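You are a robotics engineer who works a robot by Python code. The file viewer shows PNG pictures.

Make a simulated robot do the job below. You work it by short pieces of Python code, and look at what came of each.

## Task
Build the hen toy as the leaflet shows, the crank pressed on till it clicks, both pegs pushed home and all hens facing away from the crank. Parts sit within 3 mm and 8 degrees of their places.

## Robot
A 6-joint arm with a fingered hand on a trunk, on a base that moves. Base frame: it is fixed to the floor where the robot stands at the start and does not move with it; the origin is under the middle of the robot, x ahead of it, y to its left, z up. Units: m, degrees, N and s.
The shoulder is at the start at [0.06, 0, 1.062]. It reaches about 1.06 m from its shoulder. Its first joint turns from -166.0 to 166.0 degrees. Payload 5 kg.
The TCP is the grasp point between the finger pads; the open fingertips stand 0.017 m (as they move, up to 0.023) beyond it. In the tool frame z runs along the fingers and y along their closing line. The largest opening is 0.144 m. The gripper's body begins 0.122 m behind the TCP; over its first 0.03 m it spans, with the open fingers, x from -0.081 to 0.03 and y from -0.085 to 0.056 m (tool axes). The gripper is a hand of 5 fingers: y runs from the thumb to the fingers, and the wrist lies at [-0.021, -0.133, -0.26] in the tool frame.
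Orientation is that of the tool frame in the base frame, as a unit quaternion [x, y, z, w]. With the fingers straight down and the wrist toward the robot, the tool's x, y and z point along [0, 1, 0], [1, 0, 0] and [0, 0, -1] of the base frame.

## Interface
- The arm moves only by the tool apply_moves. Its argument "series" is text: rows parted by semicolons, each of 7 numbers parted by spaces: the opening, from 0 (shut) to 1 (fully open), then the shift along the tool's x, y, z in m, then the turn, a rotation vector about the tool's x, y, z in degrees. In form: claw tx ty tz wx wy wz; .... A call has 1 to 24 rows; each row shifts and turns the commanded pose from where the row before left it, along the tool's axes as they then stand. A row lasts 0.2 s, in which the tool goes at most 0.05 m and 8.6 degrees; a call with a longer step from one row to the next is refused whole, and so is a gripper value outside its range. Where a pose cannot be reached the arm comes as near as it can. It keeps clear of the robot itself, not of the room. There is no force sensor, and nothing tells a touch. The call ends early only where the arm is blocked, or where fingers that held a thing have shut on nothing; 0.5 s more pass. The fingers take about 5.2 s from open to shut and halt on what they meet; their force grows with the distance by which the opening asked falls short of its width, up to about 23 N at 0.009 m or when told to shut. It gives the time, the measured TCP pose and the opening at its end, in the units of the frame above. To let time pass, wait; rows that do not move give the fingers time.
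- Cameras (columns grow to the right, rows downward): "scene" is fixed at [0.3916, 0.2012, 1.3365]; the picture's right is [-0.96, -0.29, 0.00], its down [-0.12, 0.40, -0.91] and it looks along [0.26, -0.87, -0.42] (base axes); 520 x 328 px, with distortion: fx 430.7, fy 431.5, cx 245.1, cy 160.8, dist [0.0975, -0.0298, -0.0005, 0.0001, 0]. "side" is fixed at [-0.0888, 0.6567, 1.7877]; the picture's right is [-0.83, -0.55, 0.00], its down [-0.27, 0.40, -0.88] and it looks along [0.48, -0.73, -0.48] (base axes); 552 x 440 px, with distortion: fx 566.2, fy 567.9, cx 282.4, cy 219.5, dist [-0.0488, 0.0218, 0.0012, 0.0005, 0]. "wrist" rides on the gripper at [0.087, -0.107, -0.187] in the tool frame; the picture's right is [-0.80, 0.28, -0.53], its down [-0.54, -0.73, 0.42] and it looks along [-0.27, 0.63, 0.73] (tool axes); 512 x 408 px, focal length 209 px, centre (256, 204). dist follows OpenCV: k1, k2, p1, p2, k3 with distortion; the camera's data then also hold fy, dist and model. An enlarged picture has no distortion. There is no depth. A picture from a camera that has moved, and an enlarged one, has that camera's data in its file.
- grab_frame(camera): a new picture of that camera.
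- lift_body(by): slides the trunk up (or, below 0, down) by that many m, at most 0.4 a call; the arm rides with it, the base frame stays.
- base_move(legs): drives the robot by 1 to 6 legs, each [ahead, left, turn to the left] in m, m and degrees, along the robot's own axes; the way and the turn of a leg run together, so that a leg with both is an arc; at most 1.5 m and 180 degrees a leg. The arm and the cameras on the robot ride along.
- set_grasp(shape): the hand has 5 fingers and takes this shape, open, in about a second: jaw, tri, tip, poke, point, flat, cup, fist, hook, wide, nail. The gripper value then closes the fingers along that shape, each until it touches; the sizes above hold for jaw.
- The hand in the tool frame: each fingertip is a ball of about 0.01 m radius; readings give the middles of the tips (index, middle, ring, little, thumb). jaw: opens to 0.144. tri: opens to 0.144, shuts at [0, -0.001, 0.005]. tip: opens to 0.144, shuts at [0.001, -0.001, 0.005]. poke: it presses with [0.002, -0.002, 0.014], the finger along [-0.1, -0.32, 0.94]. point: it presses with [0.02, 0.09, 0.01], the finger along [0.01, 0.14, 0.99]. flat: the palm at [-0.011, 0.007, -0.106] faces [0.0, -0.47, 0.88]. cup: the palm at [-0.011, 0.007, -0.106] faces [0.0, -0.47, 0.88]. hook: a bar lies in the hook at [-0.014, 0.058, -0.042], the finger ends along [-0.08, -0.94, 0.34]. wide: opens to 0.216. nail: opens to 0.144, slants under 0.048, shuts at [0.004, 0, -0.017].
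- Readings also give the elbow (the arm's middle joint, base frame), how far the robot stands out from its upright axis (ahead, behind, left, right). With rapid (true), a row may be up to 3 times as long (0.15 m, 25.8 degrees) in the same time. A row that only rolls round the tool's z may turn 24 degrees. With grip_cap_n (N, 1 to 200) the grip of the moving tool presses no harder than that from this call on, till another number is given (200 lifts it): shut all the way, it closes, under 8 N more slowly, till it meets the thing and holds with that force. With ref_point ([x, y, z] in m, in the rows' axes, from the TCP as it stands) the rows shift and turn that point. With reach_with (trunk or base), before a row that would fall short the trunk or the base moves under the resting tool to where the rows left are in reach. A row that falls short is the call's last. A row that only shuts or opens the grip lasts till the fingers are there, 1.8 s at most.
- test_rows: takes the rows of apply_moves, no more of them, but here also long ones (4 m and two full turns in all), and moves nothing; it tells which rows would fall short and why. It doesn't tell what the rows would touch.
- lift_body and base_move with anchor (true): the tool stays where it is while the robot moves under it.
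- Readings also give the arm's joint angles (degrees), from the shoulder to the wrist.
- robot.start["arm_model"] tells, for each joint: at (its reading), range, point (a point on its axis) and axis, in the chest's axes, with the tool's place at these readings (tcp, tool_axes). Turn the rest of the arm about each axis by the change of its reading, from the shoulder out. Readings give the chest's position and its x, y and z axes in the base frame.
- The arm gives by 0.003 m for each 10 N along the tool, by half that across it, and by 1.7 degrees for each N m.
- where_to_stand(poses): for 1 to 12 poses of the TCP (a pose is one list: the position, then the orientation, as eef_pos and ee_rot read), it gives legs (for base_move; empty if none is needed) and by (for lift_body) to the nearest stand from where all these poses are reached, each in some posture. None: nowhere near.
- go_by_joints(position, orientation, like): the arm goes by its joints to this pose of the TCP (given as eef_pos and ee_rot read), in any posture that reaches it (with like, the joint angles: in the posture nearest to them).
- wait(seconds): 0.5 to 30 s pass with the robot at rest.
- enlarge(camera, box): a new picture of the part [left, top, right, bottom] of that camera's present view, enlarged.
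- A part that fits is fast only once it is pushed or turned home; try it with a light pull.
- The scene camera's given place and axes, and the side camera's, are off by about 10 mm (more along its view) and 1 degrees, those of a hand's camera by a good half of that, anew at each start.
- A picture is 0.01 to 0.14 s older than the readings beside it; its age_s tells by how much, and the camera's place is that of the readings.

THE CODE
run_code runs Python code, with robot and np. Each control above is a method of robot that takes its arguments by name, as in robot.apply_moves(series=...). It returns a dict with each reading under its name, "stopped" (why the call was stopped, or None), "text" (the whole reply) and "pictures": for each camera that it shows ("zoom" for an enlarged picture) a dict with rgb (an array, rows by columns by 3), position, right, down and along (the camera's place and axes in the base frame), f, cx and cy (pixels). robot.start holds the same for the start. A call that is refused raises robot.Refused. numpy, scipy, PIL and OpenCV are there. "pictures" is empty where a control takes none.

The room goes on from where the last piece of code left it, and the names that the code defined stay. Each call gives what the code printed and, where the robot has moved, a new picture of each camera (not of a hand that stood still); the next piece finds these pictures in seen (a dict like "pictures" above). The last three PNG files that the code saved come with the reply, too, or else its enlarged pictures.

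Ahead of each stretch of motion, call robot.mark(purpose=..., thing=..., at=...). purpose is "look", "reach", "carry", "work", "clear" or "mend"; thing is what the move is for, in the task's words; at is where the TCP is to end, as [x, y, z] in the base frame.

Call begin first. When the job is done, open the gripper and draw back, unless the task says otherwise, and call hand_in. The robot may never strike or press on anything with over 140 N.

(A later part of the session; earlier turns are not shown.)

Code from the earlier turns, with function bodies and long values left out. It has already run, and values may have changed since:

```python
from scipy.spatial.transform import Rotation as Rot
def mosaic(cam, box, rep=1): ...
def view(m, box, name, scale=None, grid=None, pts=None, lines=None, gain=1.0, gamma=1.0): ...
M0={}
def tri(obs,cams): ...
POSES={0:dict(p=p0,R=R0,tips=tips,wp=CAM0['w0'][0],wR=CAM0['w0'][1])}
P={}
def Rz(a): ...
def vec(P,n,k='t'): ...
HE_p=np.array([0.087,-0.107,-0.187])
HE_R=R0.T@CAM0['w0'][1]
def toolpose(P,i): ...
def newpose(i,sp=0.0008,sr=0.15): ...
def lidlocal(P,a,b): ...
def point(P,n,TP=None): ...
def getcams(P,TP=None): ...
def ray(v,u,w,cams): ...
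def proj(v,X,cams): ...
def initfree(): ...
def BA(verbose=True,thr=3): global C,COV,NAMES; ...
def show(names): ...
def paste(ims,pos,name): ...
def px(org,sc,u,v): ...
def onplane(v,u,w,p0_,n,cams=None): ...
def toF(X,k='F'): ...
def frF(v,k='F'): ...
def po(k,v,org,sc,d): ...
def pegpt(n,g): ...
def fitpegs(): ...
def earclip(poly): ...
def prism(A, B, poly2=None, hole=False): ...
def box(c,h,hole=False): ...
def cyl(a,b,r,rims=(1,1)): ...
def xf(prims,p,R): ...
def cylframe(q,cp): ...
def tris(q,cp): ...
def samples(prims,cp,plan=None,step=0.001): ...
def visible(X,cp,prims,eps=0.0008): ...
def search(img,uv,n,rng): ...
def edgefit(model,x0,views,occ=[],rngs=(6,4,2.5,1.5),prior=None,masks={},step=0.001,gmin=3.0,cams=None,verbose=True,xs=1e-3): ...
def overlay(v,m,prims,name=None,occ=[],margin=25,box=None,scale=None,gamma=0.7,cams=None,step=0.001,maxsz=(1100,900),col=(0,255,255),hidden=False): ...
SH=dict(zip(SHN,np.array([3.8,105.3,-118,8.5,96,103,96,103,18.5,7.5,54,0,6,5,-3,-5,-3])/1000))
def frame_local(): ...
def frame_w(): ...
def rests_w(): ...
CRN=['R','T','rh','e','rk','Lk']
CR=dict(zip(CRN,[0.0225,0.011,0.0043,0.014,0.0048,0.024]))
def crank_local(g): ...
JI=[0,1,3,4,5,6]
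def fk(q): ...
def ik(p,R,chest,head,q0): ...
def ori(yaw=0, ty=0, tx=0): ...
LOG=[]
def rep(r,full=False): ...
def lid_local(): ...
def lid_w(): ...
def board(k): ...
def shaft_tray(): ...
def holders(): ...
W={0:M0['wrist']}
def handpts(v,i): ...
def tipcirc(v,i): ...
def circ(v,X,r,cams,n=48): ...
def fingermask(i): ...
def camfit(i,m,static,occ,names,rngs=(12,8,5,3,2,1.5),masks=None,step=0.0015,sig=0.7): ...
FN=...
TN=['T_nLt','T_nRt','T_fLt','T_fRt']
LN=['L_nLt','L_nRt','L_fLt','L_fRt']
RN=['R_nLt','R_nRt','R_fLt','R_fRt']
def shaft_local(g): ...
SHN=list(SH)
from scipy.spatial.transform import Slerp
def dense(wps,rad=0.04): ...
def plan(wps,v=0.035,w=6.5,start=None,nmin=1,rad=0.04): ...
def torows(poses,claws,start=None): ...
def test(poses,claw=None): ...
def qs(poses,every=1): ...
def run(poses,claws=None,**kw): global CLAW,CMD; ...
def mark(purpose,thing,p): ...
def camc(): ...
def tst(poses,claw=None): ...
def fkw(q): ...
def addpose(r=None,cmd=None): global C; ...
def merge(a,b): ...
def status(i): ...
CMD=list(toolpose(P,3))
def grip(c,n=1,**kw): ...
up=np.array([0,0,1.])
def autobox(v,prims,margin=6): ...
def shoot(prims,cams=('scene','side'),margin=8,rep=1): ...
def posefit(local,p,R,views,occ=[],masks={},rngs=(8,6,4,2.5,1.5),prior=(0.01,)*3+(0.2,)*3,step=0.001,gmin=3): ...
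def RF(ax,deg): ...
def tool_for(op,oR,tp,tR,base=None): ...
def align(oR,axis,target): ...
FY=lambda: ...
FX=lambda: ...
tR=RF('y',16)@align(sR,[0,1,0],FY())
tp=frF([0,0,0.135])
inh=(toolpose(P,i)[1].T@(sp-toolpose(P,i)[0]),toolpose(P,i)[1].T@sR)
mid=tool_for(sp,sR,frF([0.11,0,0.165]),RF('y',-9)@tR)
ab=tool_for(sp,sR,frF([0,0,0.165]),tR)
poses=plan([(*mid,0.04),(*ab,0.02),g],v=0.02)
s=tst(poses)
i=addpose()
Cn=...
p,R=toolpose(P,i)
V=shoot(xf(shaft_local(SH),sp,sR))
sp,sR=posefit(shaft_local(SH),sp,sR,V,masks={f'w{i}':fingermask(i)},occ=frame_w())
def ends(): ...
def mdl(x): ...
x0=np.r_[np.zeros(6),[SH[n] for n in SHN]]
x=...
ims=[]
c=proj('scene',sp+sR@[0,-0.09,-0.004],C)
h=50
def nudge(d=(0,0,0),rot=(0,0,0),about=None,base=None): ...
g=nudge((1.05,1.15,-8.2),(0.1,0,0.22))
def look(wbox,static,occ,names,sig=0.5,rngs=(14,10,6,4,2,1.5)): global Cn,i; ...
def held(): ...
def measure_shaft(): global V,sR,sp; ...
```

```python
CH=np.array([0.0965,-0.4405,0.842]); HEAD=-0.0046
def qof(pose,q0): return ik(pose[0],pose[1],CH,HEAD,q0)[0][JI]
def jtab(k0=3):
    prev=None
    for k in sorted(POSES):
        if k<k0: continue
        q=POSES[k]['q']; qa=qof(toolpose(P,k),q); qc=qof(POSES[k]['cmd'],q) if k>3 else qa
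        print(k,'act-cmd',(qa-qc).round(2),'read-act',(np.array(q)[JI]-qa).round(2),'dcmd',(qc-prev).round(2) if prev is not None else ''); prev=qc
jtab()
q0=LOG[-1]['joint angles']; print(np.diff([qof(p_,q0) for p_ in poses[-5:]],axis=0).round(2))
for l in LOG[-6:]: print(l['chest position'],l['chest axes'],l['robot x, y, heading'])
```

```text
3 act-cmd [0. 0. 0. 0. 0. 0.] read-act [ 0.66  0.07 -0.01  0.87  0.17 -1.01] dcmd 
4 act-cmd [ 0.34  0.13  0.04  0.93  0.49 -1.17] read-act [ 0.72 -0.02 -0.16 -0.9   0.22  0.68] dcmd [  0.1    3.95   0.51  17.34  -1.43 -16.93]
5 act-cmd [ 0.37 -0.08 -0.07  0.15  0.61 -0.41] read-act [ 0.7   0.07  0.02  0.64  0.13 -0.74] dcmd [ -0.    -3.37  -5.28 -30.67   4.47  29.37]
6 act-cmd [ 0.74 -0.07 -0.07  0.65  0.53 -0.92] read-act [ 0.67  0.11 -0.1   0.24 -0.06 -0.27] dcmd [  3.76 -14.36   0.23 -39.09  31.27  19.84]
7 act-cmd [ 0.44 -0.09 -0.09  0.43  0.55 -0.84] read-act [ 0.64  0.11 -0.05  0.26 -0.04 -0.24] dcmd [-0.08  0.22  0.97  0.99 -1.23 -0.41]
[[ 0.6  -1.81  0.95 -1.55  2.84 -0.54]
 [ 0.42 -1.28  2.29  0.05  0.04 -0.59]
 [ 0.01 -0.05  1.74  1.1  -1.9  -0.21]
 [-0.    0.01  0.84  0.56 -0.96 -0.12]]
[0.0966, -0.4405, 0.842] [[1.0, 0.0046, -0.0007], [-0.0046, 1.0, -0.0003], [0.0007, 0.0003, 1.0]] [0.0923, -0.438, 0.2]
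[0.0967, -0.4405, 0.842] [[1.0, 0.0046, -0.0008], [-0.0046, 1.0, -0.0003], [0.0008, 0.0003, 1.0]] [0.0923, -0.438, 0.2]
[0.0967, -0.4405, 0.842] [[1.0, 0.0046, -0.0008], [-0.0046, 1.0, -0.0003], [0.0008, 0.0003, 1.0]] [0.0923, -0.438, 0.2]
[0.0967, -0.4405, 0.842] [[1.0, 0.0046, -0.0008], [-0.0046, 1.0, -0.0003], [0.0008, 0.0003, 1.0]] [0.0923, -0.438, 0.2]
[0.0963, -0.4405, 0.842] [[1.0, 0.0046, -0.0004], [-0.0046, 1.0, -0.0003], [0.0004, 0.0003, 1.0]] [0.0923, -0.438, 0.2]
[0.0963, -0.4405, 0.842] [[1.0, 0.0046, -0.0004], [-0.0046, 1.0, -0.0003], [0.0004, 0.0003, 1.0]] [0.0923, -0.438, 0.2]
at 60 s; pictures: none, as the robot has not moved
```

```python
r=run(plan([nudge((-0.05,-1.5,-1.2),(0.05,0,-0.12))],v=0.005,nmin=2))
measure_shaft(); jtab(6)
```

```text
t 60.3 stop None F [  2.7  -2.4 130.2] gap 0.0301 q [11.6, -17.9, 0.0, 115.8, 7.8, 50.0, -43.4] chest [0.0964, -0.4405, 0.842]
   tips [[0.7, 25.0, 5.4], [-11.5, -2.6, -83.4], [-35.1, -7.3, -92.6], [-52.0, -7.3, -99.4], [0.6, -24.7, 3.2]]
   rows 2 read-cmd [-1.1 -2.2  2.3] [0.2  0.02 0.24]
pose 8 cam in tool [  88.8 -107.2 -185.7] rot diff [-0.05  0.12  0.  ]
   w8 n 1987 med|e| 0.29;
  camfit [ 0.36 -0.32  1.18  0.39  0.94 -0.96] [0.06 0.05 0.08 0.19 0.23 0.11]
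tool F [  2.53  -1.08 128.41] act-cmd [-1.31 -0.94  0.59] [0.16 0.03 0.3 ]
   scene n 671 med|e| 0.57;   side n 751 med|e| 0.44;   w8 n 452 med|e| 0.43;
  pose F [  0.21   0.39 125.61] d [-0.34  0.12  0.59] [-0.26 -3.13 -0.23] sd [0.03 0.02 0.03] [0.03 0.43 0.02]
ends [ -0.13  92.68 125.24] [  0.55 -91.91 125.97]
6 act-cmd [ 0.74 -0.07 -0.07  0.65  0.53 -0.92] read-act [ 0.67  0.11 -0.1   0.24 -0.06 -0.27] dcmd 
7 act-cmd [ 0.44 -0.09 -0.09  0.43  0.55 -0.84] read-act [ 0.64  0.11 -0.05  0.26 -0.04 -0.24] dcmd [-0.08  0.22  0.97  0.99 -1.23 -0.41]
8 act-cmd [ 0.45 -0.03 -0.06  0.6   0.5  -1.11] read-act [ 0.71  0.09 -0.1   0.25  0.04 -0.27] dcmd [ 0.23  0.07  0.11  0.25 -0.14 -0.2 ]
at 60 s; pictures: scene, wrist, side, a.png
```

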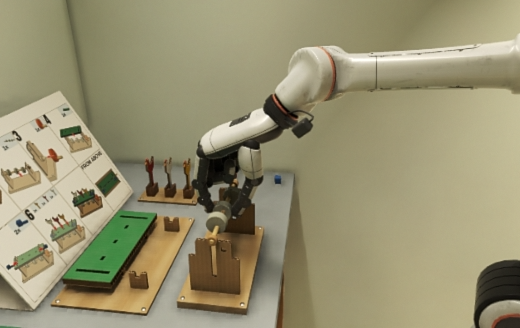

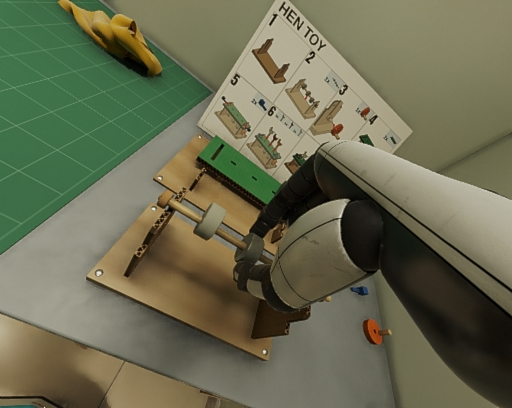

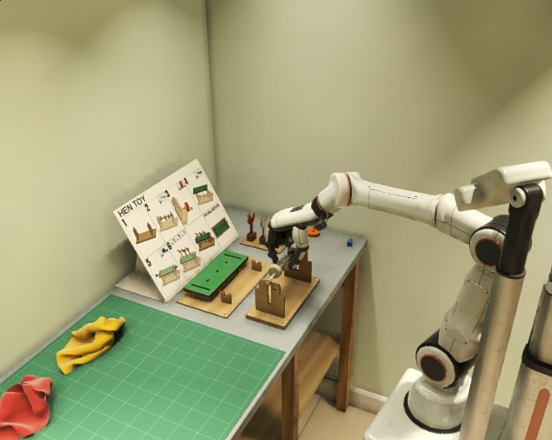

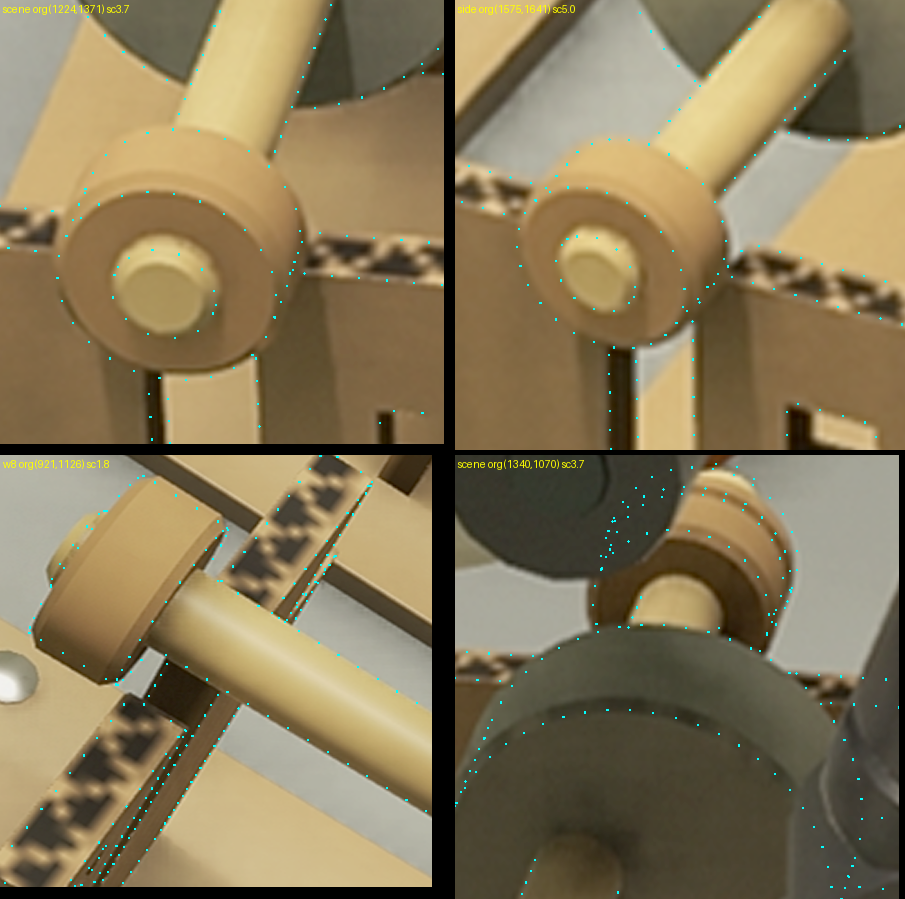

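```python
r=run(plan([nudge((-0.1,-0.3,-2),(0,0,-0.1)),nudge((-0.1,-0.3,-18),(0,0,-0.1))],v=0.004))
measure_shaft(); jtab(8)
```

```text
t 61.9 stop None F [  1.8  -1.4 110. ] gap 0.0301 q [11.5, -17.6, 0.0, 118.2, 9.1, 46.9, -43.0] chest [0.0963, -0.4405, 0.842]
   tips [[0.7, 25.0, 5.4], [-11.5, -2.6, -83.4], [-35.1, -7.3, -92.6], [-52.0, -7.3, -99.4], [0.6, -24.7, 3.2]]
   rows 7 read-cmd [-2.  -1.   0.1] [ 0.15  0.11 -0.07]
pose 9 cam in tool [  86.1 -107.4 -187. ] rot diff [ 0.08  0.07 -0.08]
   w9 n 1902 med|e| 0.31;
  camfit [-1.04 -0.24  0.66  0.52  0.63 -0.54] [0.05 0.05 0.07 0.18 0.21 0.1 ]
tool F [  2.69  -1.82 109.33] act-cmd [-1.05 -1.39 -0.5 ] [ 0.15  0.11 -0.08]
   scene n 599 med|e| 0.63;   side n 686 med|e| 0.5;   w9 n 436 med|e| 0.35;
  pose F [  0.34  -0.35 106.45] d [-0.38  0.11  0.51] [-0.27 -3.49 -0.14] sd [0.03 0.02 0.04] [0.03 0.45 0.03]
ends [  0.63  91.95 106.1 ] [  0.04 -92.65 106.8 ]
8 act-cmd [ 0.45 -0.03 -0.06  0.6   0.5  -1.11] read-act [ 0.71  0.09 -0.1   0.25  0.04 -0.27] dcmd 
9 act-cmd [ 0.33  0.01  0.03  0.24  0.24 -0.38] read-act [ 0.72  0.17 -0.15  0.17  0.06 -0.2 ] dcmd [ 0.01  0.18  2.36  1.74 -2.85 -0.4 ]
at 62 s; pictures: scene, wrist, side, a.png
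```

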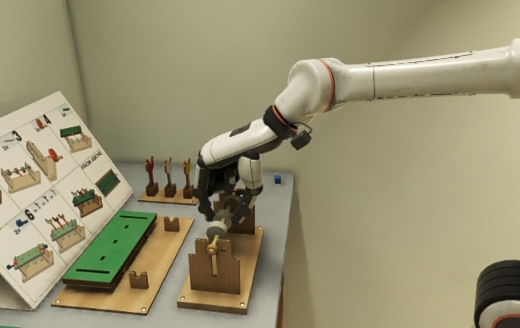

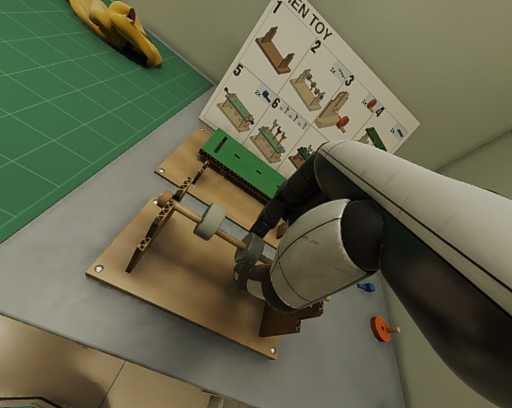

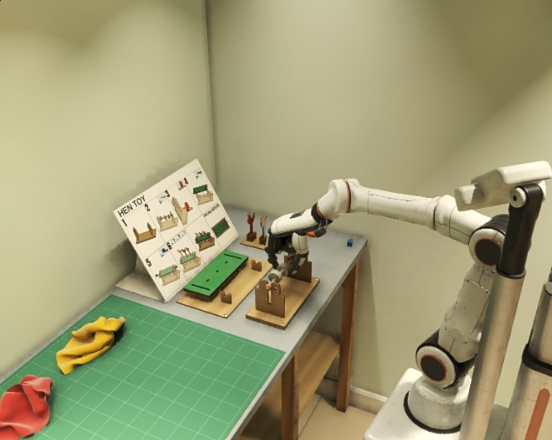

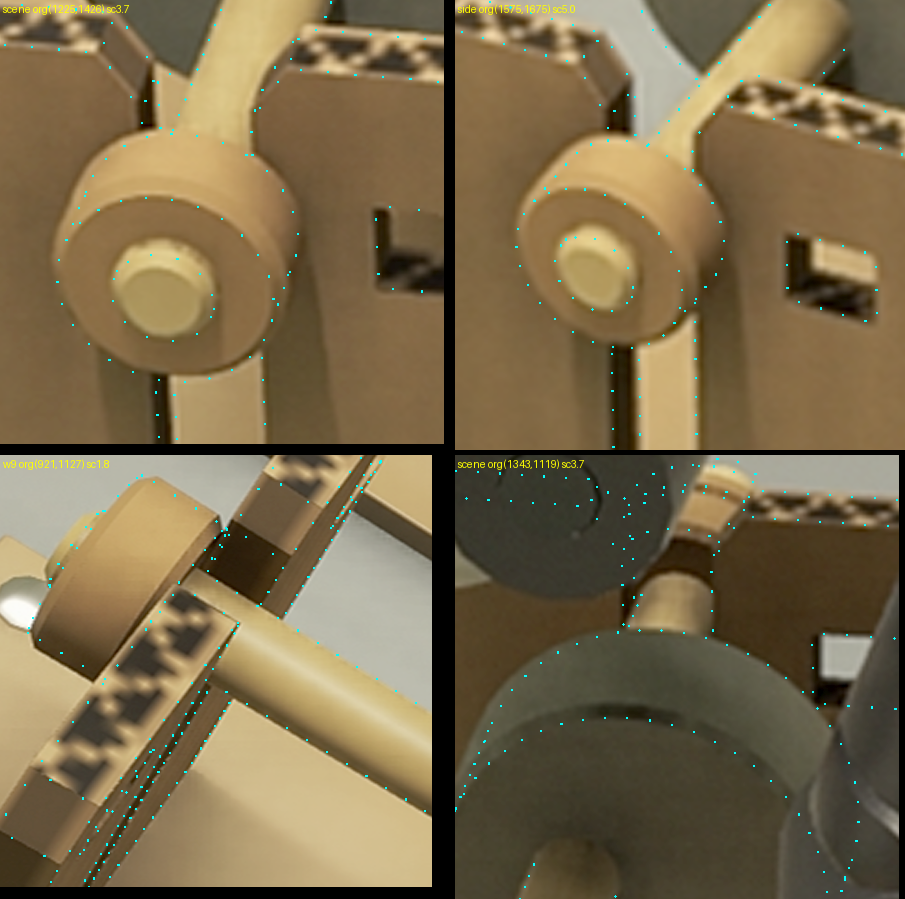

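```python
def plan(wps,v=0.035,w=6.5,start=None,nmin=1,rad=0.04,tail=(0.12,0.35,0.7)):
    Pp,U,sl=dense([tuple(start or CMD)]+list(wps),rad); Rr=sl(U)
    ds=np.maximum(np.linalg.norm(np.diff(Pp,axis=0),axis=1)/v,np.degrees((Rr[1:]*Rr[:-1].inv()).magnitude())/w)+1e-9; S=np.r_[0,np.cumsum(ds)]
    N=max(nmin,1)
    while True:
        sp=np.array([min(1,(k+1)/3.,tail[N-1-k] if N-1-k<len(tail) else 1) for k in range(N)])
        if sp.sum()>=S[-1]: break
        N+=1
    s=np.cumsum(sp)/sp.sum()*S[-1]
    return [(np.array([np.interp(a,S,Pp[:,j]) for j in range(3)]),sl(min(np.interp(a,S,U),U[-1])).as_matrix()) for a in s]
poses=plan([nudge((-0.3,0.1,-54.8),(0,0,0.1))],v=0.008); print(tst(poses))
r=run(poses)
measure_shaft(); jtab(9)
```

```text
every row is in reach
t 64.2 stop None F [ 1.6 -0.2 55. ] gap 0.03 q [11.4, -16.3, 0.0, 124.7, 15.6, 38.3, -45.8] chest [0.0963, -0.4405, 0.842]
   tips [[0.7, 25.0, 5.4], [-11.5, -2.6, -83.4], [-35.1, -7.3, -92.6], [-52.0, -7.3, -99.4], [0.6, -24.7, 3.2]]
   rows 10 read-cmd [-1.8  0.1 -0.1] [ 0.15  0.11 -0.17]
pose 10 cam in tool [  85.8 -107.4 -187.9] rot diff [ 0.09  0.02 -0.03]
   w10 n 1629 med|e| 0.26;
  camfit [-1.05  0.28  0.47  0.22  0.35 -0.53] [0.03 0.04 0.06 0.16 0.19 0.11]
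tool F [ 2.49 -1.16 54.93] act-cmd [-0.94 -0.83 -0.09] [ 0.18  0.1  -0.16]
   scene n 418 med|e| 0.59;   side n 496 med|e| 0.47;   w10 n 391 med|e| 0.47;
  pose F [ 0.19  0.4  52.01] d [-0.33  0.2   0.47] [-0.13 -3.53 -0.24] sd [0.03 0.02 0.04] [0.03 0.54 0.03]
ends [ 0.59 92.69 51.93] [ -0.2  -91.9   52.08]
9 act-cmd [ 0.33  0.01  0.03  0.24  0.24 -0.38] read-act [ 0.72  0.17 -0.15  0.17  0.06 -0.2 ] dcmd 
10 act-cmd [ 0.21 -0.03  0.01  0.07  0.23 -0.09] read-act [ 0.69  0.07 -0.14  0.1   0.02 -0.21] dcmd [ 0.04  1.45  6.51  6.73 -8.56 -3.08]
at 64 s; pictures: scene, wrist, side, a.png
```

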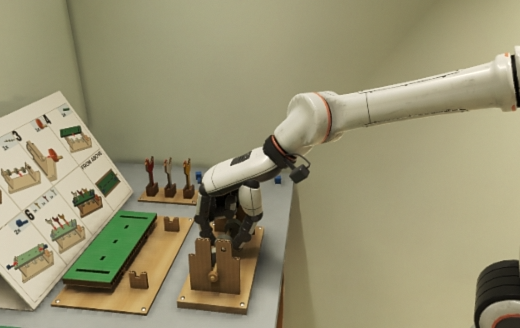

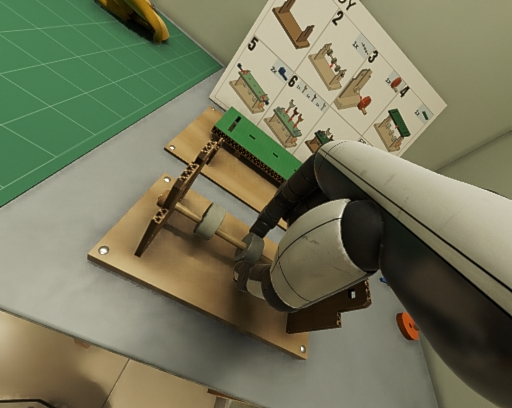

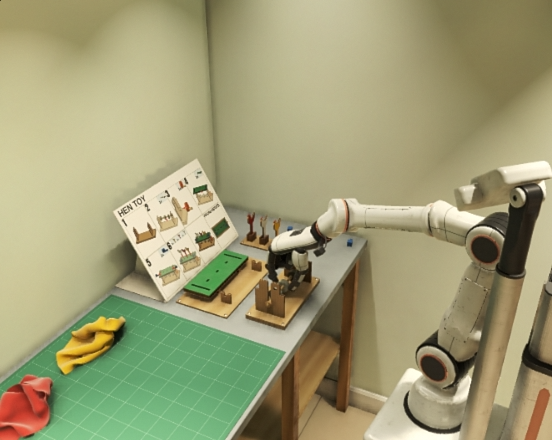

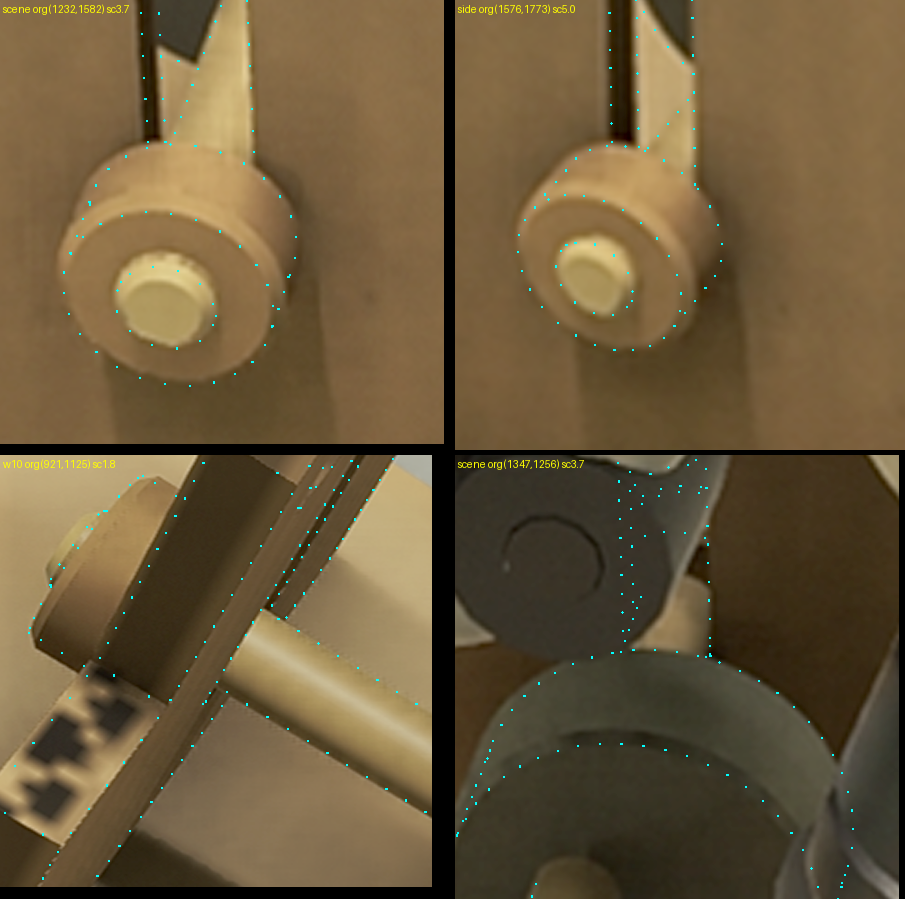

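```python
BA(); show(['zt','Fx','Fy','Fa','he_tx','he_ty','he_tz','he_rx','he_ry','he_rz','wrist_f']); status(10)
p3,R3=toolpose(P,3)
for n,(u,w,xx) in dict(iDIP=(138,660,.011),iPIP=(133,541,.016),iMCP=(238,345,.022),tIP=(494,770,.012),tMCP=(592,651,.02),tCMC=(610,400,.02),mDIP=(339,590,-.003),cambox=(985,450,.095),cable=(1080,390,.1),wrist=(1000,130,-.021)).items():
    X=onplane('scene',*px((720,810),1.3,u,w),p3+R3@[xx,0,0],R3[:,0]); print(n,(R3.T@(X-p3)*1000).round(0))
V={'scene':M0['scene'],'side':M0['side'],'w2':W[2]}
def mdl(x): return xf(crank_local(dict(zip(CRN,x[3:]))),frF([x[0],x[1],0]),Rz(P['Fa']+x[2]))
x,sd=edgefit(mdl,np.r_[0.0714,-0.3845,0.122,[CR[n] for n in CRN]],V,rngs=(6,4,3,2,1.5),prior=[0.01,0.01,1]+[0.01]*6)
print(x*1000,sd*1000); xcr=x; CR.update(zip(CRN,x[3:]))
ims=[overlay(v,V[v],mdl(x),maxsz=(400,500),step=0.002) for v in V]
PGN=['hw','hl','hh','sw','sl','sz0','sz1']; PG=dict(zip(PGN,[0.0079,0.0088,0.0162,0.0039,0.0252,0.0001,0.0058]))
def peg_local(g): return [box([0,0,g['hh']/2],np.array([g['hw'],g['hl'],g['hh']/2])),box([0,g['hl']+g['sl']/2,(g['sz0']+g['sz1'])/2],np.array([g['sw'],g['sl']/2,(g['sz1']-g['sz0'])/2]))]
def mdl(x):
    g=dict(zip(PGN,x[6:])); return xf(peg_local(g),frF([x[0],x[1],0]),Rz(P['Fa']+x[2]))+xf(peg_local(g),frF([x[3],x[4],0]),Rz(P['Fa']+x[5]))
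s=fitpegs(); x0=np.r_[toF([*s.x[7:9],0])[:2],s.x[9]-P['Fa'],toF([*s.x[10:12],0])[:2],s.x[12]-P['Fa'],[PG[n] for n in PGN]]
V['w1']=W[1]
x,sd=edgefit(mdl,x0,V,rngs=(4,3,2,1.5),prior=[0.01,0.01,1]*2+[0.002]*7); print(x0*1000,'\n',x*1000,'\n',sd*1000); xpg=x; PG.update(zip(PGN,x[6:]))
ims+=[overlay('w2',V['w2'],mdl(x)[:2],maxsz=(400,400),step=0.002,margin=10),overlay('w2',V['w2'],mdl(x)[2:],maxsz=(400,400),step=0.002,margin=10),overlay('w1',V['w1'],mdl(x)[2:],maxsz=(400,400),step=0.002,margin=10)]
paste(ims,[(0,0),(405,0),(810,0),(0,505),(405,505),(810,505)],'a.png')
```

```text
rms(sig) 0.5248520244660955
zt=800.18±0.42  Fx=641.23±0.37  Fy=-457.54±0.39  Fa=142.94±1.12  he_tx=-2.69±0.42  he_ty=1.80±0.33  he_tz=2.15±0.36  he_rx=0.57±0.80  he_ry=-4.96±0.82  he_rz=-5.23±1.30  wrist_f=-1.16±0.43
tool F [ 2.45 -1.13 54.94] act-cmd [-1.22 -0.85  0.15] [ 0.19  0.11 -0.17]
iDIP [ 11.  44. -11.]
iPIP [ 16.  53. -48.]
iMCP [  22.   43. -114.]
tIP [ 12. -47. -24.]
tMCP [ 20. -59. -73.]
tCMC [  20.  -41. -139.]
mDIP [ -3.   5. -44.]
cambox [  95. -119. -208.]
cable [ 100. -131. -232.]
wrist [ -21.  -98. -220.]
   scene n 349 med|e| 0.17;   side n 350 med|e| 0.2;   w2 n 348 med|e| 0.15;
[  71.4824 -384.6723  123.5677   23.0738   11.6183    4.3177   15.24      4.8947   23.4792] [0.0659 0.0945 6.917  0.0465 0.0712 0.1378 0.1789 0.067  0.1831]
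   scene n 374 med|e| 0.28;   side n 355 med|e| 0.17;   w2 n 447 med|e| 0.13;   w1 n 443 med|e| 0.27;
[ 152.3863 -364.3131  278.9274  -67.7404 -368.8498 3328.9723    7.9       8.8      16.2       3.9      25.2       0.1       5.8   ] 
 [ 152.5085 -364.1929  279.3997  -67.6599 -369.0888 3329.4283    7.9369    8.9235   16.3204    3.907    25.0828    0.1081    5.75  ] 
 [0.0827 0.1062 3.7976 0.0533 0.0821 3.0015 0.0399 0.0656 0.082  0.0491 0.1674 0.1527 0.0964]
at 64 s; pictures: a.png
```

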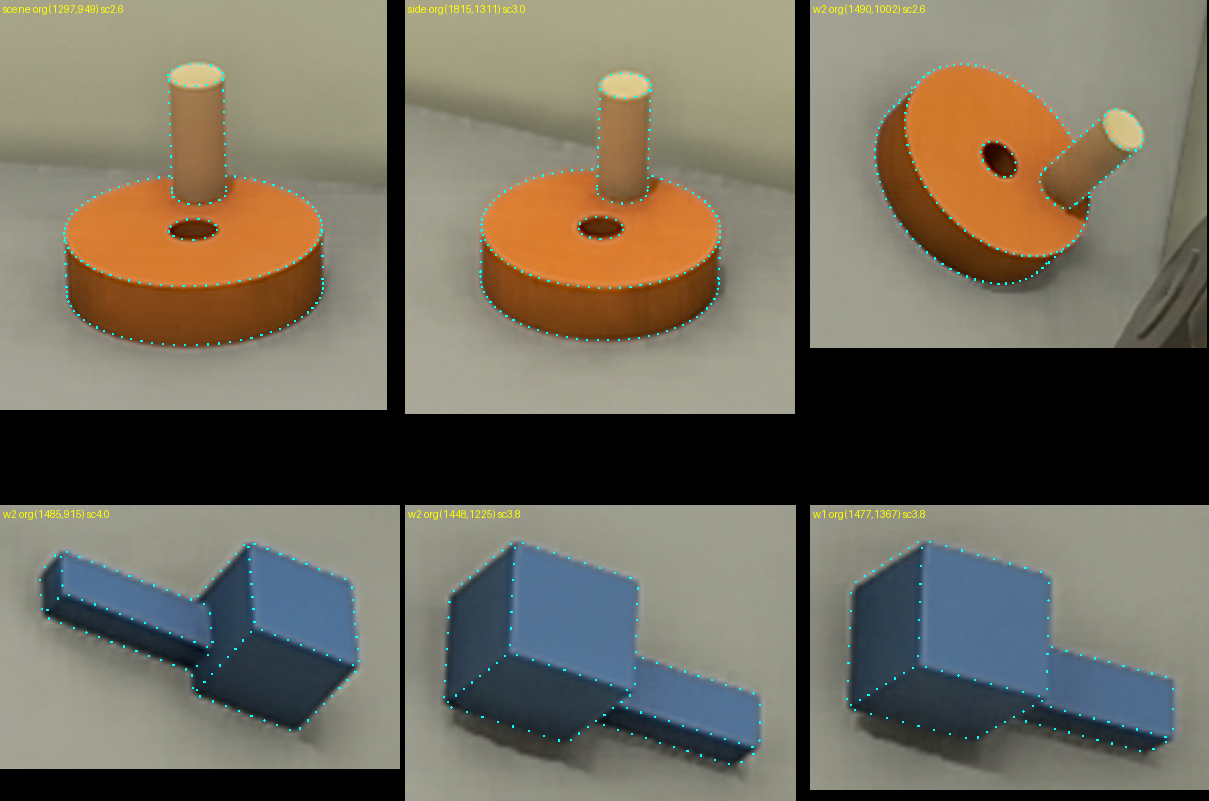

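```python
CMD=list(nudge((-1.2,-1.0,0.0),(0.18,0.1,-0.05)))
def handsph(g):
    g=g*1000
    chains={'index':[(0,10+g/2,5,10),(0,24+.45*g,-11,12),(4,40+.3*g,-46,13),(11,43,-114,16)],'thumb':[(0,-11-g/2,4,12),(0,-27-.45*g,-22,14),(4,-46-.3*g,-72,19),(4,-45,-125,24)],
     'middle':[(-14,43,-114,15),(-14,48,-44,13),(-14,5,-44,12)],'ring':[(-38,38,-116,15),(-37,42,-50,13),(-37,3,-52,12)],'little':[(-62,28,-122,15),(-57,30,-60,12),(-55,3,-62,11)],
     'palm1':[(12,30,-125,20),(8,-65,-185,22)],'palm2':[(-62,20,-130,20),(-50,-65,-185,22)],'wrist':[(-21,-80,-195,42),(-21,-105,-225,48),(-21,-133,-260,58)],'cam':[(40,-90,-200,10),(93,-118,-205,24),(100,-131,-232,8)]}
    S=[];N=[]
    for k,c in chains.items():
        c=np.array(c,float)
        for a,b in zip(c[:-1],c[1:]):
            for t in np.linspace(0,1,6): S.append(a+t*(b-a));N.append(k)
    return np.array(S)/1000,N
rk=toF(frF([0,0,0],'R')); ld=toF(frF([0,0,0],'L'))
OB={'table':([-.109,-.43,-.05],[.6,1,0]),'wall':([-1,-1,-1],[1,-.432,2]),'base':([-.06,-.125,0],[.06,.125,.0145]),'W1':([-.044,.0895,0],[.044,.095,.0875]),'W2':([-.044,-.095,0],[.044,-.0895,.0875]),'tab1':([-.0312,.0895,0],[.0312,.095,.1206]),'tab2':([-.0312,-.095,0],[.0312,-.0895,.1206]),
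 'stub':([-.009,-.119,.042],[.009,-.095,.061]),'lid':(ld+[-.044,-.116,0],ld+[.044,.116,.034]),'peg1':([.138,-.376,0],[.164,-.33,.0164]),'peg2':([-.078,-.405,0],[-.056,-.358,.0164]),'rack':(rk+[-.075,-.035,0],rk+[.075,.035,.006])}
for n,x in(('ochre',-.048),('white',0),('red',.048)): OB[n]=(rk+[x-.003,-.025,0],rk+[x+.003,.025,.11]); OB['h_'+n]=(rk+[x-.0103,-.015,0],rk+[x+.0103,.015,.031])
def clear(poses,g,skip=(),top=5):
    if np.isscalar(g): g=[g]*len(poses)
    best={}
    for k,((p,R),gg) in enumerate(zip(poses,g)):
        S,N=handsph(gg); X=toF(p+S[:,:3]@R.T)
        D={n:np.linalg.norm(np.maximum(np.maximum(np.array(a)-X,X-np.array(b)),0),axis=1)-S[:,3] for n,(a,b) in OB.items() if n not in skip}
        D['leaflet']=np.hypot(np.maximum((0.297-X[:,0])*0.885+X[:,2]*0.465,0),np.maximum(-0.252-X[:,1],0))-S[:,3]
        for n,d in D.items():
            j=d.argmin()
            if n not in best or d[j]<best[n][0]: best[n]=(d[j],N[j],k)
    return '; '.join(f'{n} {d*1000:.0f} ({a},row{k})' for n,(d,a,k) in sorted(best.items(),key=lambda t:t[1][0])[:top])
crp,crR=frF([xcr[0],xcr[1],0]),Rz(P['Fa']+xcr[2])
kn=crp+crR@[0,-CR['e'],0.0255]; print('knob',toF(kn))
CRT=Rz(P['Fa'])@Rot.from_euler('x',90,degrees=True).as_matrix()
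for psi in(-20,-10,7,25):
  for a in(45,52):
    Rg=ori(psi,0,-a); pg=kn-Rg@[0,0,0.005]
    put=tool_for(crp,crR,frF([0,-0.1075,0.0515]),CRT,base=(pg,Rg)); pre=nudge((0,-25,0),base=put)
    print(psi,a,qs([(pg,Rg),put])[:,:6].tolist()); print('    pick',clear([(pg,Rg)],0.025)); print('    put',clear([pre,put],0.005))
```

```text
knob [ 0.0734 -0.3998  0.0255]
-20 45 [[21.0, 22.0, 92.0, -71.0, 36.0, 10.0], [35.0, 29.0, 79.0, 3.0, 106.0, -59.0]]
    pick table 14 (thumb,row0); wall 15 (index,row0); ochre 16 (palm1,row0); peg1 26 (index,row0); tab2 28 (cam,row0)
    put stub 3 (thumb,row1); base 8 (index,row1); wall 14 (wrist,row0); table 15 (ring,row0); W2 27 (thumb,row1)
-20 52 [[19.0, 22.0, 94.0, -86.0, 40.0, 20.0], [33.0, 27.0, 79.0, 0.0, 103.0, -59.0]]
    pick ochre 5 (palm1,row0); table 14 (thumb,row0); wall 15 (index,row0); tab2 19 (cam,row0); W2 19 (cam,row0)
    put stub 3 (thumb,row1); base 8 (index,row1); table 21 (index,row0); W2 27 (thumb,row1); tab2 27 (thumb,row1)
-10 45 [[25.0, 18.0, 97.0, -63.0, 23.0, 2.0], [38.0, 25.0, 86.0, 13.0, 99.0, -66.0]]
    pick table 14 (thumb,row0); wall 18 (index,row0); ochre 19 (palm1,row0); peg1 25 (index,row0); tab2 39 (cam,row0)
    put stub 3 (thumb,row1); base 10 (index,row1); wall 14 (wrist,row0); table 21 (little,row0); W2 27 (thumb,row1)
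-10 52 [[22.0, 18.0, 100.0, -87.0, 26.0, 22.0], [36.0, 22.0, 86.0, 11.0, 95.0, -65.0]]
    pick ochre 11 (palm1,row0); table 14 (thumb,row0); wall 18 (index,row0); stub 21 (cam,row0); peg1 22 (index,row0)
    put stub 3 (thumb,row1); base 10 (index,row1); table 23 (index,row0); W2 27 (thumb,row1); tab2 27 (thumb,row1)
7 45 [[31.0, 15.0, 101.0, 17.0, 10.0, -83.0], [42.0, 21.0, 96.0, 29.0, 93.0, -84.0]]
    pick table 14 (thumb,row0); wall 18 (thumb,row0); peg1 26 (index,row0); ochre 32 (index,row0); h_ochre 69 (index,row0)
    put stub 4 (thumb,row1); base 12 (thumb,row1); wall 14 (wrist,row0); table 25 (thumb,row0); W2 27 (thumb,row1)
7 52 [[29.0, 14.0, 106.0, 75.0, -1.0, -138.0], [41.0, 17.0, 98.0, 29.0, 87.0, -82.0]]
    pick table 14 (thumb,row0); wall 18 (thumb,row0); peg1 25 (index,row0); ochre 29 (index,row0); h_ochre 57 (index,row0)
    put stub 4 (thumb,row1); base 12 (thumb,row1); table 25 (thumb,row0); W2 27 (thumb,row1); tab2 27 (thumb,row1)
25 45 [[39.0, 17.0, 99.0, 56.0, 31.0, -145.0], [46.0, 20.0, 105.0, 43.0, 96.0, -107.0]]
    pick wall 11 (thumb,row0); table 14 (thumb,row0); peg1 31 (index,row0); ochre 58 (index,row0); peg2 64 (thumb,row0)
    put stub 4 (index,row1); base 8 (thumb,row1); wall 14 (wrist,row0); table 21 (thumb,row0); W2 27 (thumb,row1)
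25 52 [[38.0, 15.0, 105.0, 78.0, 25.0, -168.0], [45.0, 15.0, 108.0, 45.0, 88.0, -106.0]]
    pick wall 11 (thumb,row0); table 14 (thumb,row0); peg1 30 (index,row0); peg2 57 (thumb,row0); ochre 57 (index,row0)
    put stub 4 (index,row1); base 8 (thumb,row1); table 21 (thumb,row0); W2 27 (thumb,row1); tab2 27 (thumb,row1)
at 64 s; pictures: none, as the robot has not moved
```

```python
Rg=ori(20,0,-47); pg=kn-Rg@[0,0,0.005]; pre=pg-Rg@[0,0,0.022]+0.008*up
mid=Slerp([0,1],Rot.from_matrix([CMD[1],Rg]))
poses=plan([(frF([0.002,0,0.175]),mid(0.08).as_matrix(),0.04),(frF([0.04,-0.27,0.19]),mid(0.8).as_matrix(),0.07),(pre,Rg)],v=0.034,w=6)
cl=[0.048/0.144]*7+[0.026/0.144]*(len(poses)-7)
print(len(poses)); print(qs(poses,2)); print(clear(poses,np.array(cl)*0.144,top=7)); s=tst(poses); print(s)
```

```text
20
[[  10.  -17.  124.   14.   40.  -45.    0.]
 [   9.  -18.  117.    6.   47.  -42.    0.]
 [  11.  -18.  109.    0.   55.  -44.    0.]
 [  15.  -15.  106.    1.   53.  -55.    0.]
 [  20.  -11.  104.    3.   50.  -66.    0.]
 [  25.   -8.  101.    6.   46.  -77.    0.]
 [  29.   -4.  101.   14.   38.  -90.    0.]
 [  32.    2.  102.   25.   31. -104.    0.]
 [  34.    8.  103.   42.   25. -122.    0.]
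 [  35.   11.  103.   53.   23. -134.    0.]]
tab2 20 (little,row0); wall 28 (thumb,row19); base 31 (thumb,row0); table 37 (thumb,row19); W2 39 (little,row0); ochre 47 (index,row16); peg1 47 (index,row19)
every row is in reach
at 64 s; pictures: scene, wrist, side
```

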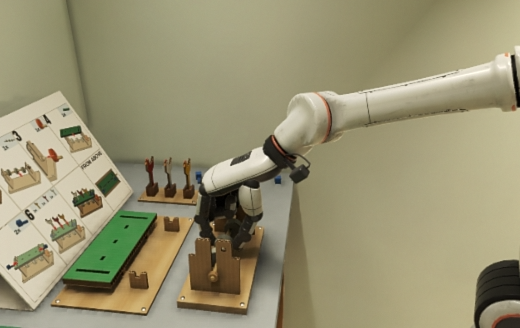

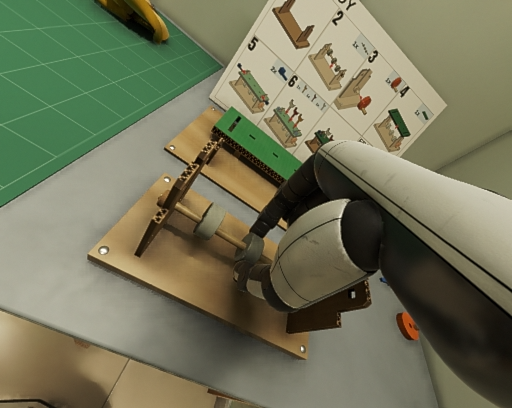

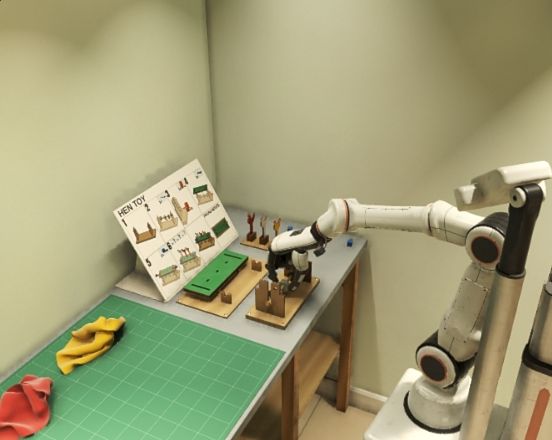

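```python
mark('clear','camshaft',poses[4][0])
r=grip(0.048/0.144)
mark('reach','crank',pg)
r=run(poses,cl)
```

```text
t 65.7 stop None F [ 1.9 -0.1 54.9] gap 0.0474 q [11.4, -16.3, 0.0, 124.7, 15.6, 38.3, -45.7] chest [0.0963, -0.4405, 0.842]
   tips [[0.1, 34.2, 5.9], [-12.3, -6.5, -68.5], [-35.4, -10.1, -80.2], [-51.4, -11.1, -90.7], [-0.7, -34.9, 4.1]]
   rows 1 read-cmd [-0.6  1.1  0.1] [-0.03  0.01 -0.12]
t 70.7 stop None F [  66.1 -380.7   51.6] gap 0.0242 q [36.3, 11.8, 0.0, 102.9, 55.1, 22.7, -136.9] chest [0.0968, -0.4411, 0.842]
   tips [[1.3, 22.1, 6.4], [-12.0, -4.8, -66.7], [-35.0, -9.7, -78.2], [-51.5, -11.4, -87.5], [0.2, -23.2, 4.5]]
   rows 20 read-cmd [-0.5  0.6 -0.3] [ 0.05 -0.09  0.33]
at 71 s; pictures: scene, wrist, side
```

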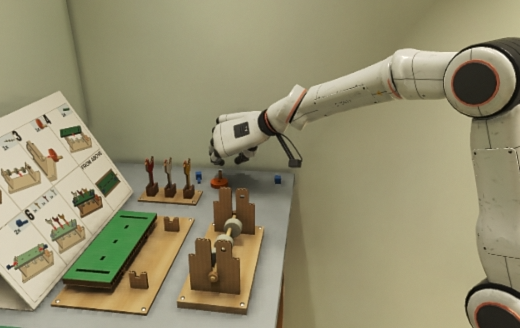

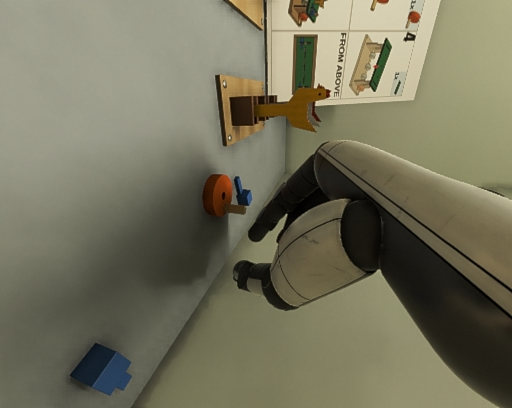

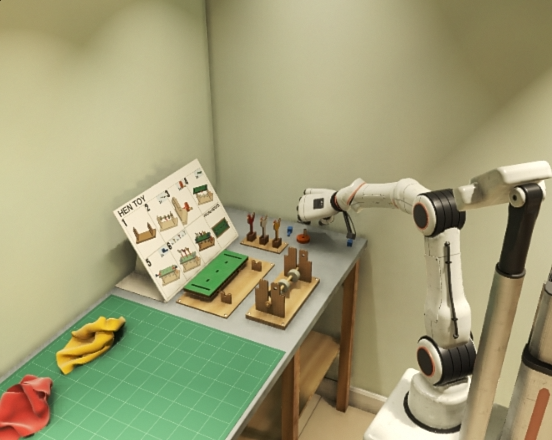

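```python
def pegs_w(k): return xf(peg_local(PG),frF([*xpg[3*k-3:3*k-1],0]),Rz(P['Fa']+xpg[3*k-1]))
look([60,0,335,400],board('R')+pegs_w(1)+pegs_w(2)+board('T'),holders(),RN,sig=0.7)
V={'scene':mosaic('scene',[185,150,290,204]),'side':mosaic('side',[275,200,365,270]),f'w{i}':W[i]}
view(V['scene'],[1110,900,1740,1224],'a.png',scale=1.7,gamma=0.7,lines=tipcirc('scene',i))
overlay(f'w{i}',W[i],board('R')+pegs_w(1)+pegs_w(2)+xf(crank_local(CR),crp,crR),'b.png',occ=holders(),step=0.002,box=[1100,400,2000,1750],scale=0.75)
overlay('side',V['side'],pegs_w(1)+pegs_w(2)+xf(crank_local(CR),crp,crR),'c.png',step=0.002)
```

```text
pose 11 cam in tool [  87.2 -106.9 -186.2] rot diff [ 0.24  0.02 -0.22]
   w11 n 581 med|e| 0.38;
  camfit [-1.56  0.47  0.17 -4.1   0.81  0.96] [0.05 0.09 0.09 0.31 0.34 0.26]
tool F [  67.51 -381.53   50.63] act-cmd [ 0.9  -0.29 -1.28] [ 0.4  -0.18  0.17]
at 71 s; pictures: a.png, b.png, c.png
```

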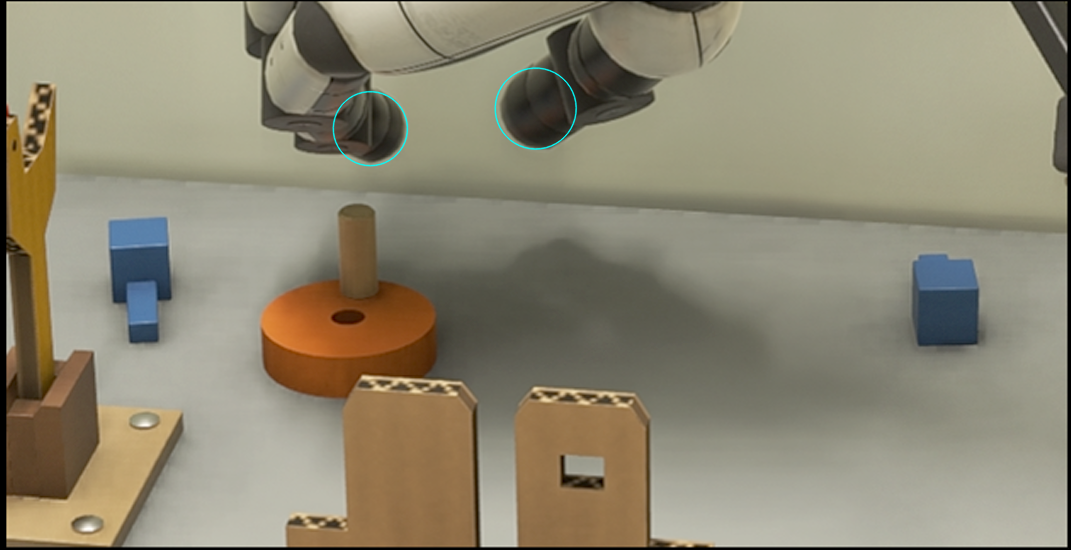

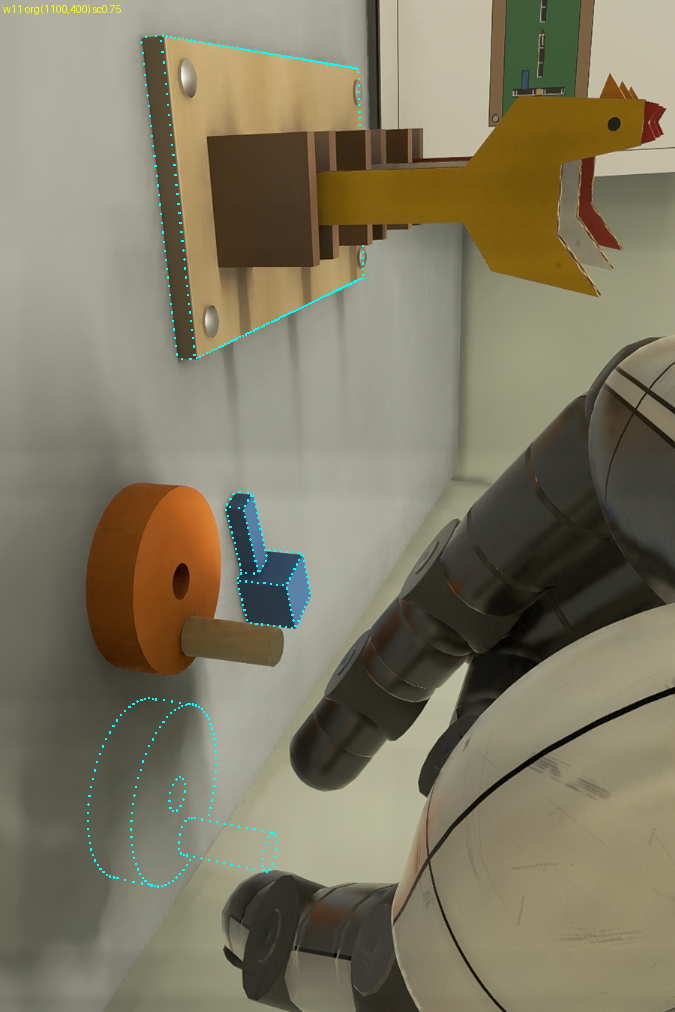

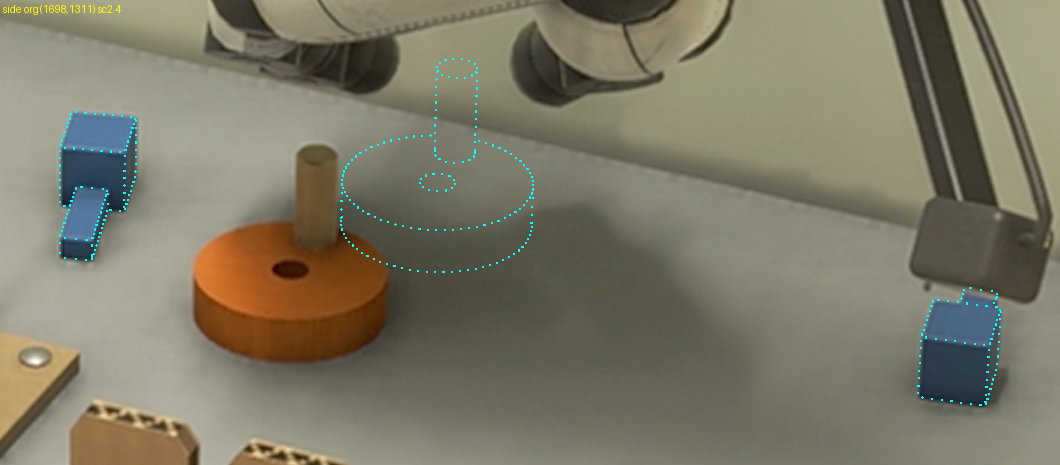

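```python
W11=W[11]
X,r_=tri([('scene',*px((1110,900),1.7,348,317)),('side',*px((1698,1311),2.4,290,269)),('w11',*px((1100,400),0.75,181,581))],C); print(toF(X),r_)
X2,r_=tri([('scene',*px((1110,900),1.7,356,211)),('side',*px((1698,1311),2.4,317,155)),('w11',*px((1100,400),0.75,277,647))],C); print(toF(X2),r_)
d=toF(X2)-toF(X)
def mdl(x): return xf(crank_local(dict(zip(CRN,x[3:]))),frF([x[0],x[1],0]),Rz(P['Fa']+x[2]))
x,sd=edgefit(mdl,np.r_[toF(X)[:2],np.arctan2(d[0],-d[1]),[CR[n] for n in CRN]],V,occ=frame_w(),rngs=(6,4,3,2,1.5),prior=[0.01,0.01,1]+[0.01]*6)
print(x*1000,sd*1000,np.degrees(x[2])); xcr=x; CR.update(zip(CRN,x[3:]))
paste([overlay(v,V[v],mdl(x),occ=frame_w(),maxsz=(420,500),step=0.002) for v in V],[(0,0),(425,0),(850,0)],'a.png')
crp,crR=frF([xcr[0],xcr[1],0]),Rz(P['Fa']+xcr[2])
kn=crp+crR@[0,-CR['e'],0.0255]; print('knob',toF(kn))
for psi in(20,28,35):
    Rg=ori(psi,0,-47); pg=kn-Rg@[0,0,0.005]
    put=tool_for(crp,crR,frF([0,-0.1075,0.0515]),CRT,base=(pg,Rg)); pre=nudge((0,-25,0),base=put)
    print(psi,qs([(pg,Rg),put])[:,:6].tolist()); print('    pick',clear([(pg+0.03*up,Rg),(pg,Rg)],0.025)); print('    put',clear([pre,put],0.005))
```

```text
[ 0.0869 -0.3317  0.0116] [-0.2085 -0.4614  0.1307 -0.1938 -0.2404 -0.092 ]
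[ 0.0871 -0.3469  0.0355] [ 0.0059 -0.6162  0.061  -1.1078 -0.5407 -0.2688]
   scene n 330 med|e| 0.58;   side n 351 med|e| 0.46;   w11 n 339 med|e| 0.22;
[  86.4451 -331.3805   49.4301   22.9832   11.8574    4.4671   15.3863    5.0095   23.2573] [0.0661 0.0388 7.807  0.027  0.0433 0.0614 0.0896 0.0313 0.1167] 2.83213591121108
knob [ 0.0872 -0.3467  0.0255]
20 [[31.0, 11.0, 107.0, 62.0, 16.0, -138.0], [46.0, 18.0, 106.0, 43.0, 93.0, -105.0]]
    pick table 14 (thumb,row1); peg1 18 (index,row1); ochre 18 (index,row0); h_ochre 29 (index,row1); rack 34 (index,row1)
    put stub 4 (index,row1); base 8 (thumb,row1); wall 20 (wrist,row0); table 21 (thumb,row0); W2 27 (thumb,row1)
28 [[34.0, 12.0, 106.0, 64.0, 27.0, -152.0], [47.0, 19.0, 109.0, 48.0, 97.0, -116.0]]
    pick table 14 (thumb,row1); peg1 21 (index,row1); ochre 23 (middle,row0); h_ochre 31 (index,row1); rack 33 (index,row1)
    put stub 4 (index,row1); base 7 (thumb,row1); table 19 (thumb,row0); wall 20 (wrist,row0); W2 27 (thumb,row1)
35 [[37.0, 14.0, 104.0, 61.0, 37.0, -160.0], [49.0, 21.0, 111.0, 51.0, 101.0, -126.0]]
    pick table 14 (thumb,row1); peg1 23 (index,row1); ochre 27 (middle,row0); rack 32 (index,row1); h_ochre 35 (index,row1)
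    put stub 4 (index,row1); base 5 (thumb,row1); table 18 (thumb,row0); wall 20 (wrist,row0); W2 27 (thumb,row1)
at 71 s; pictures: a.png
```

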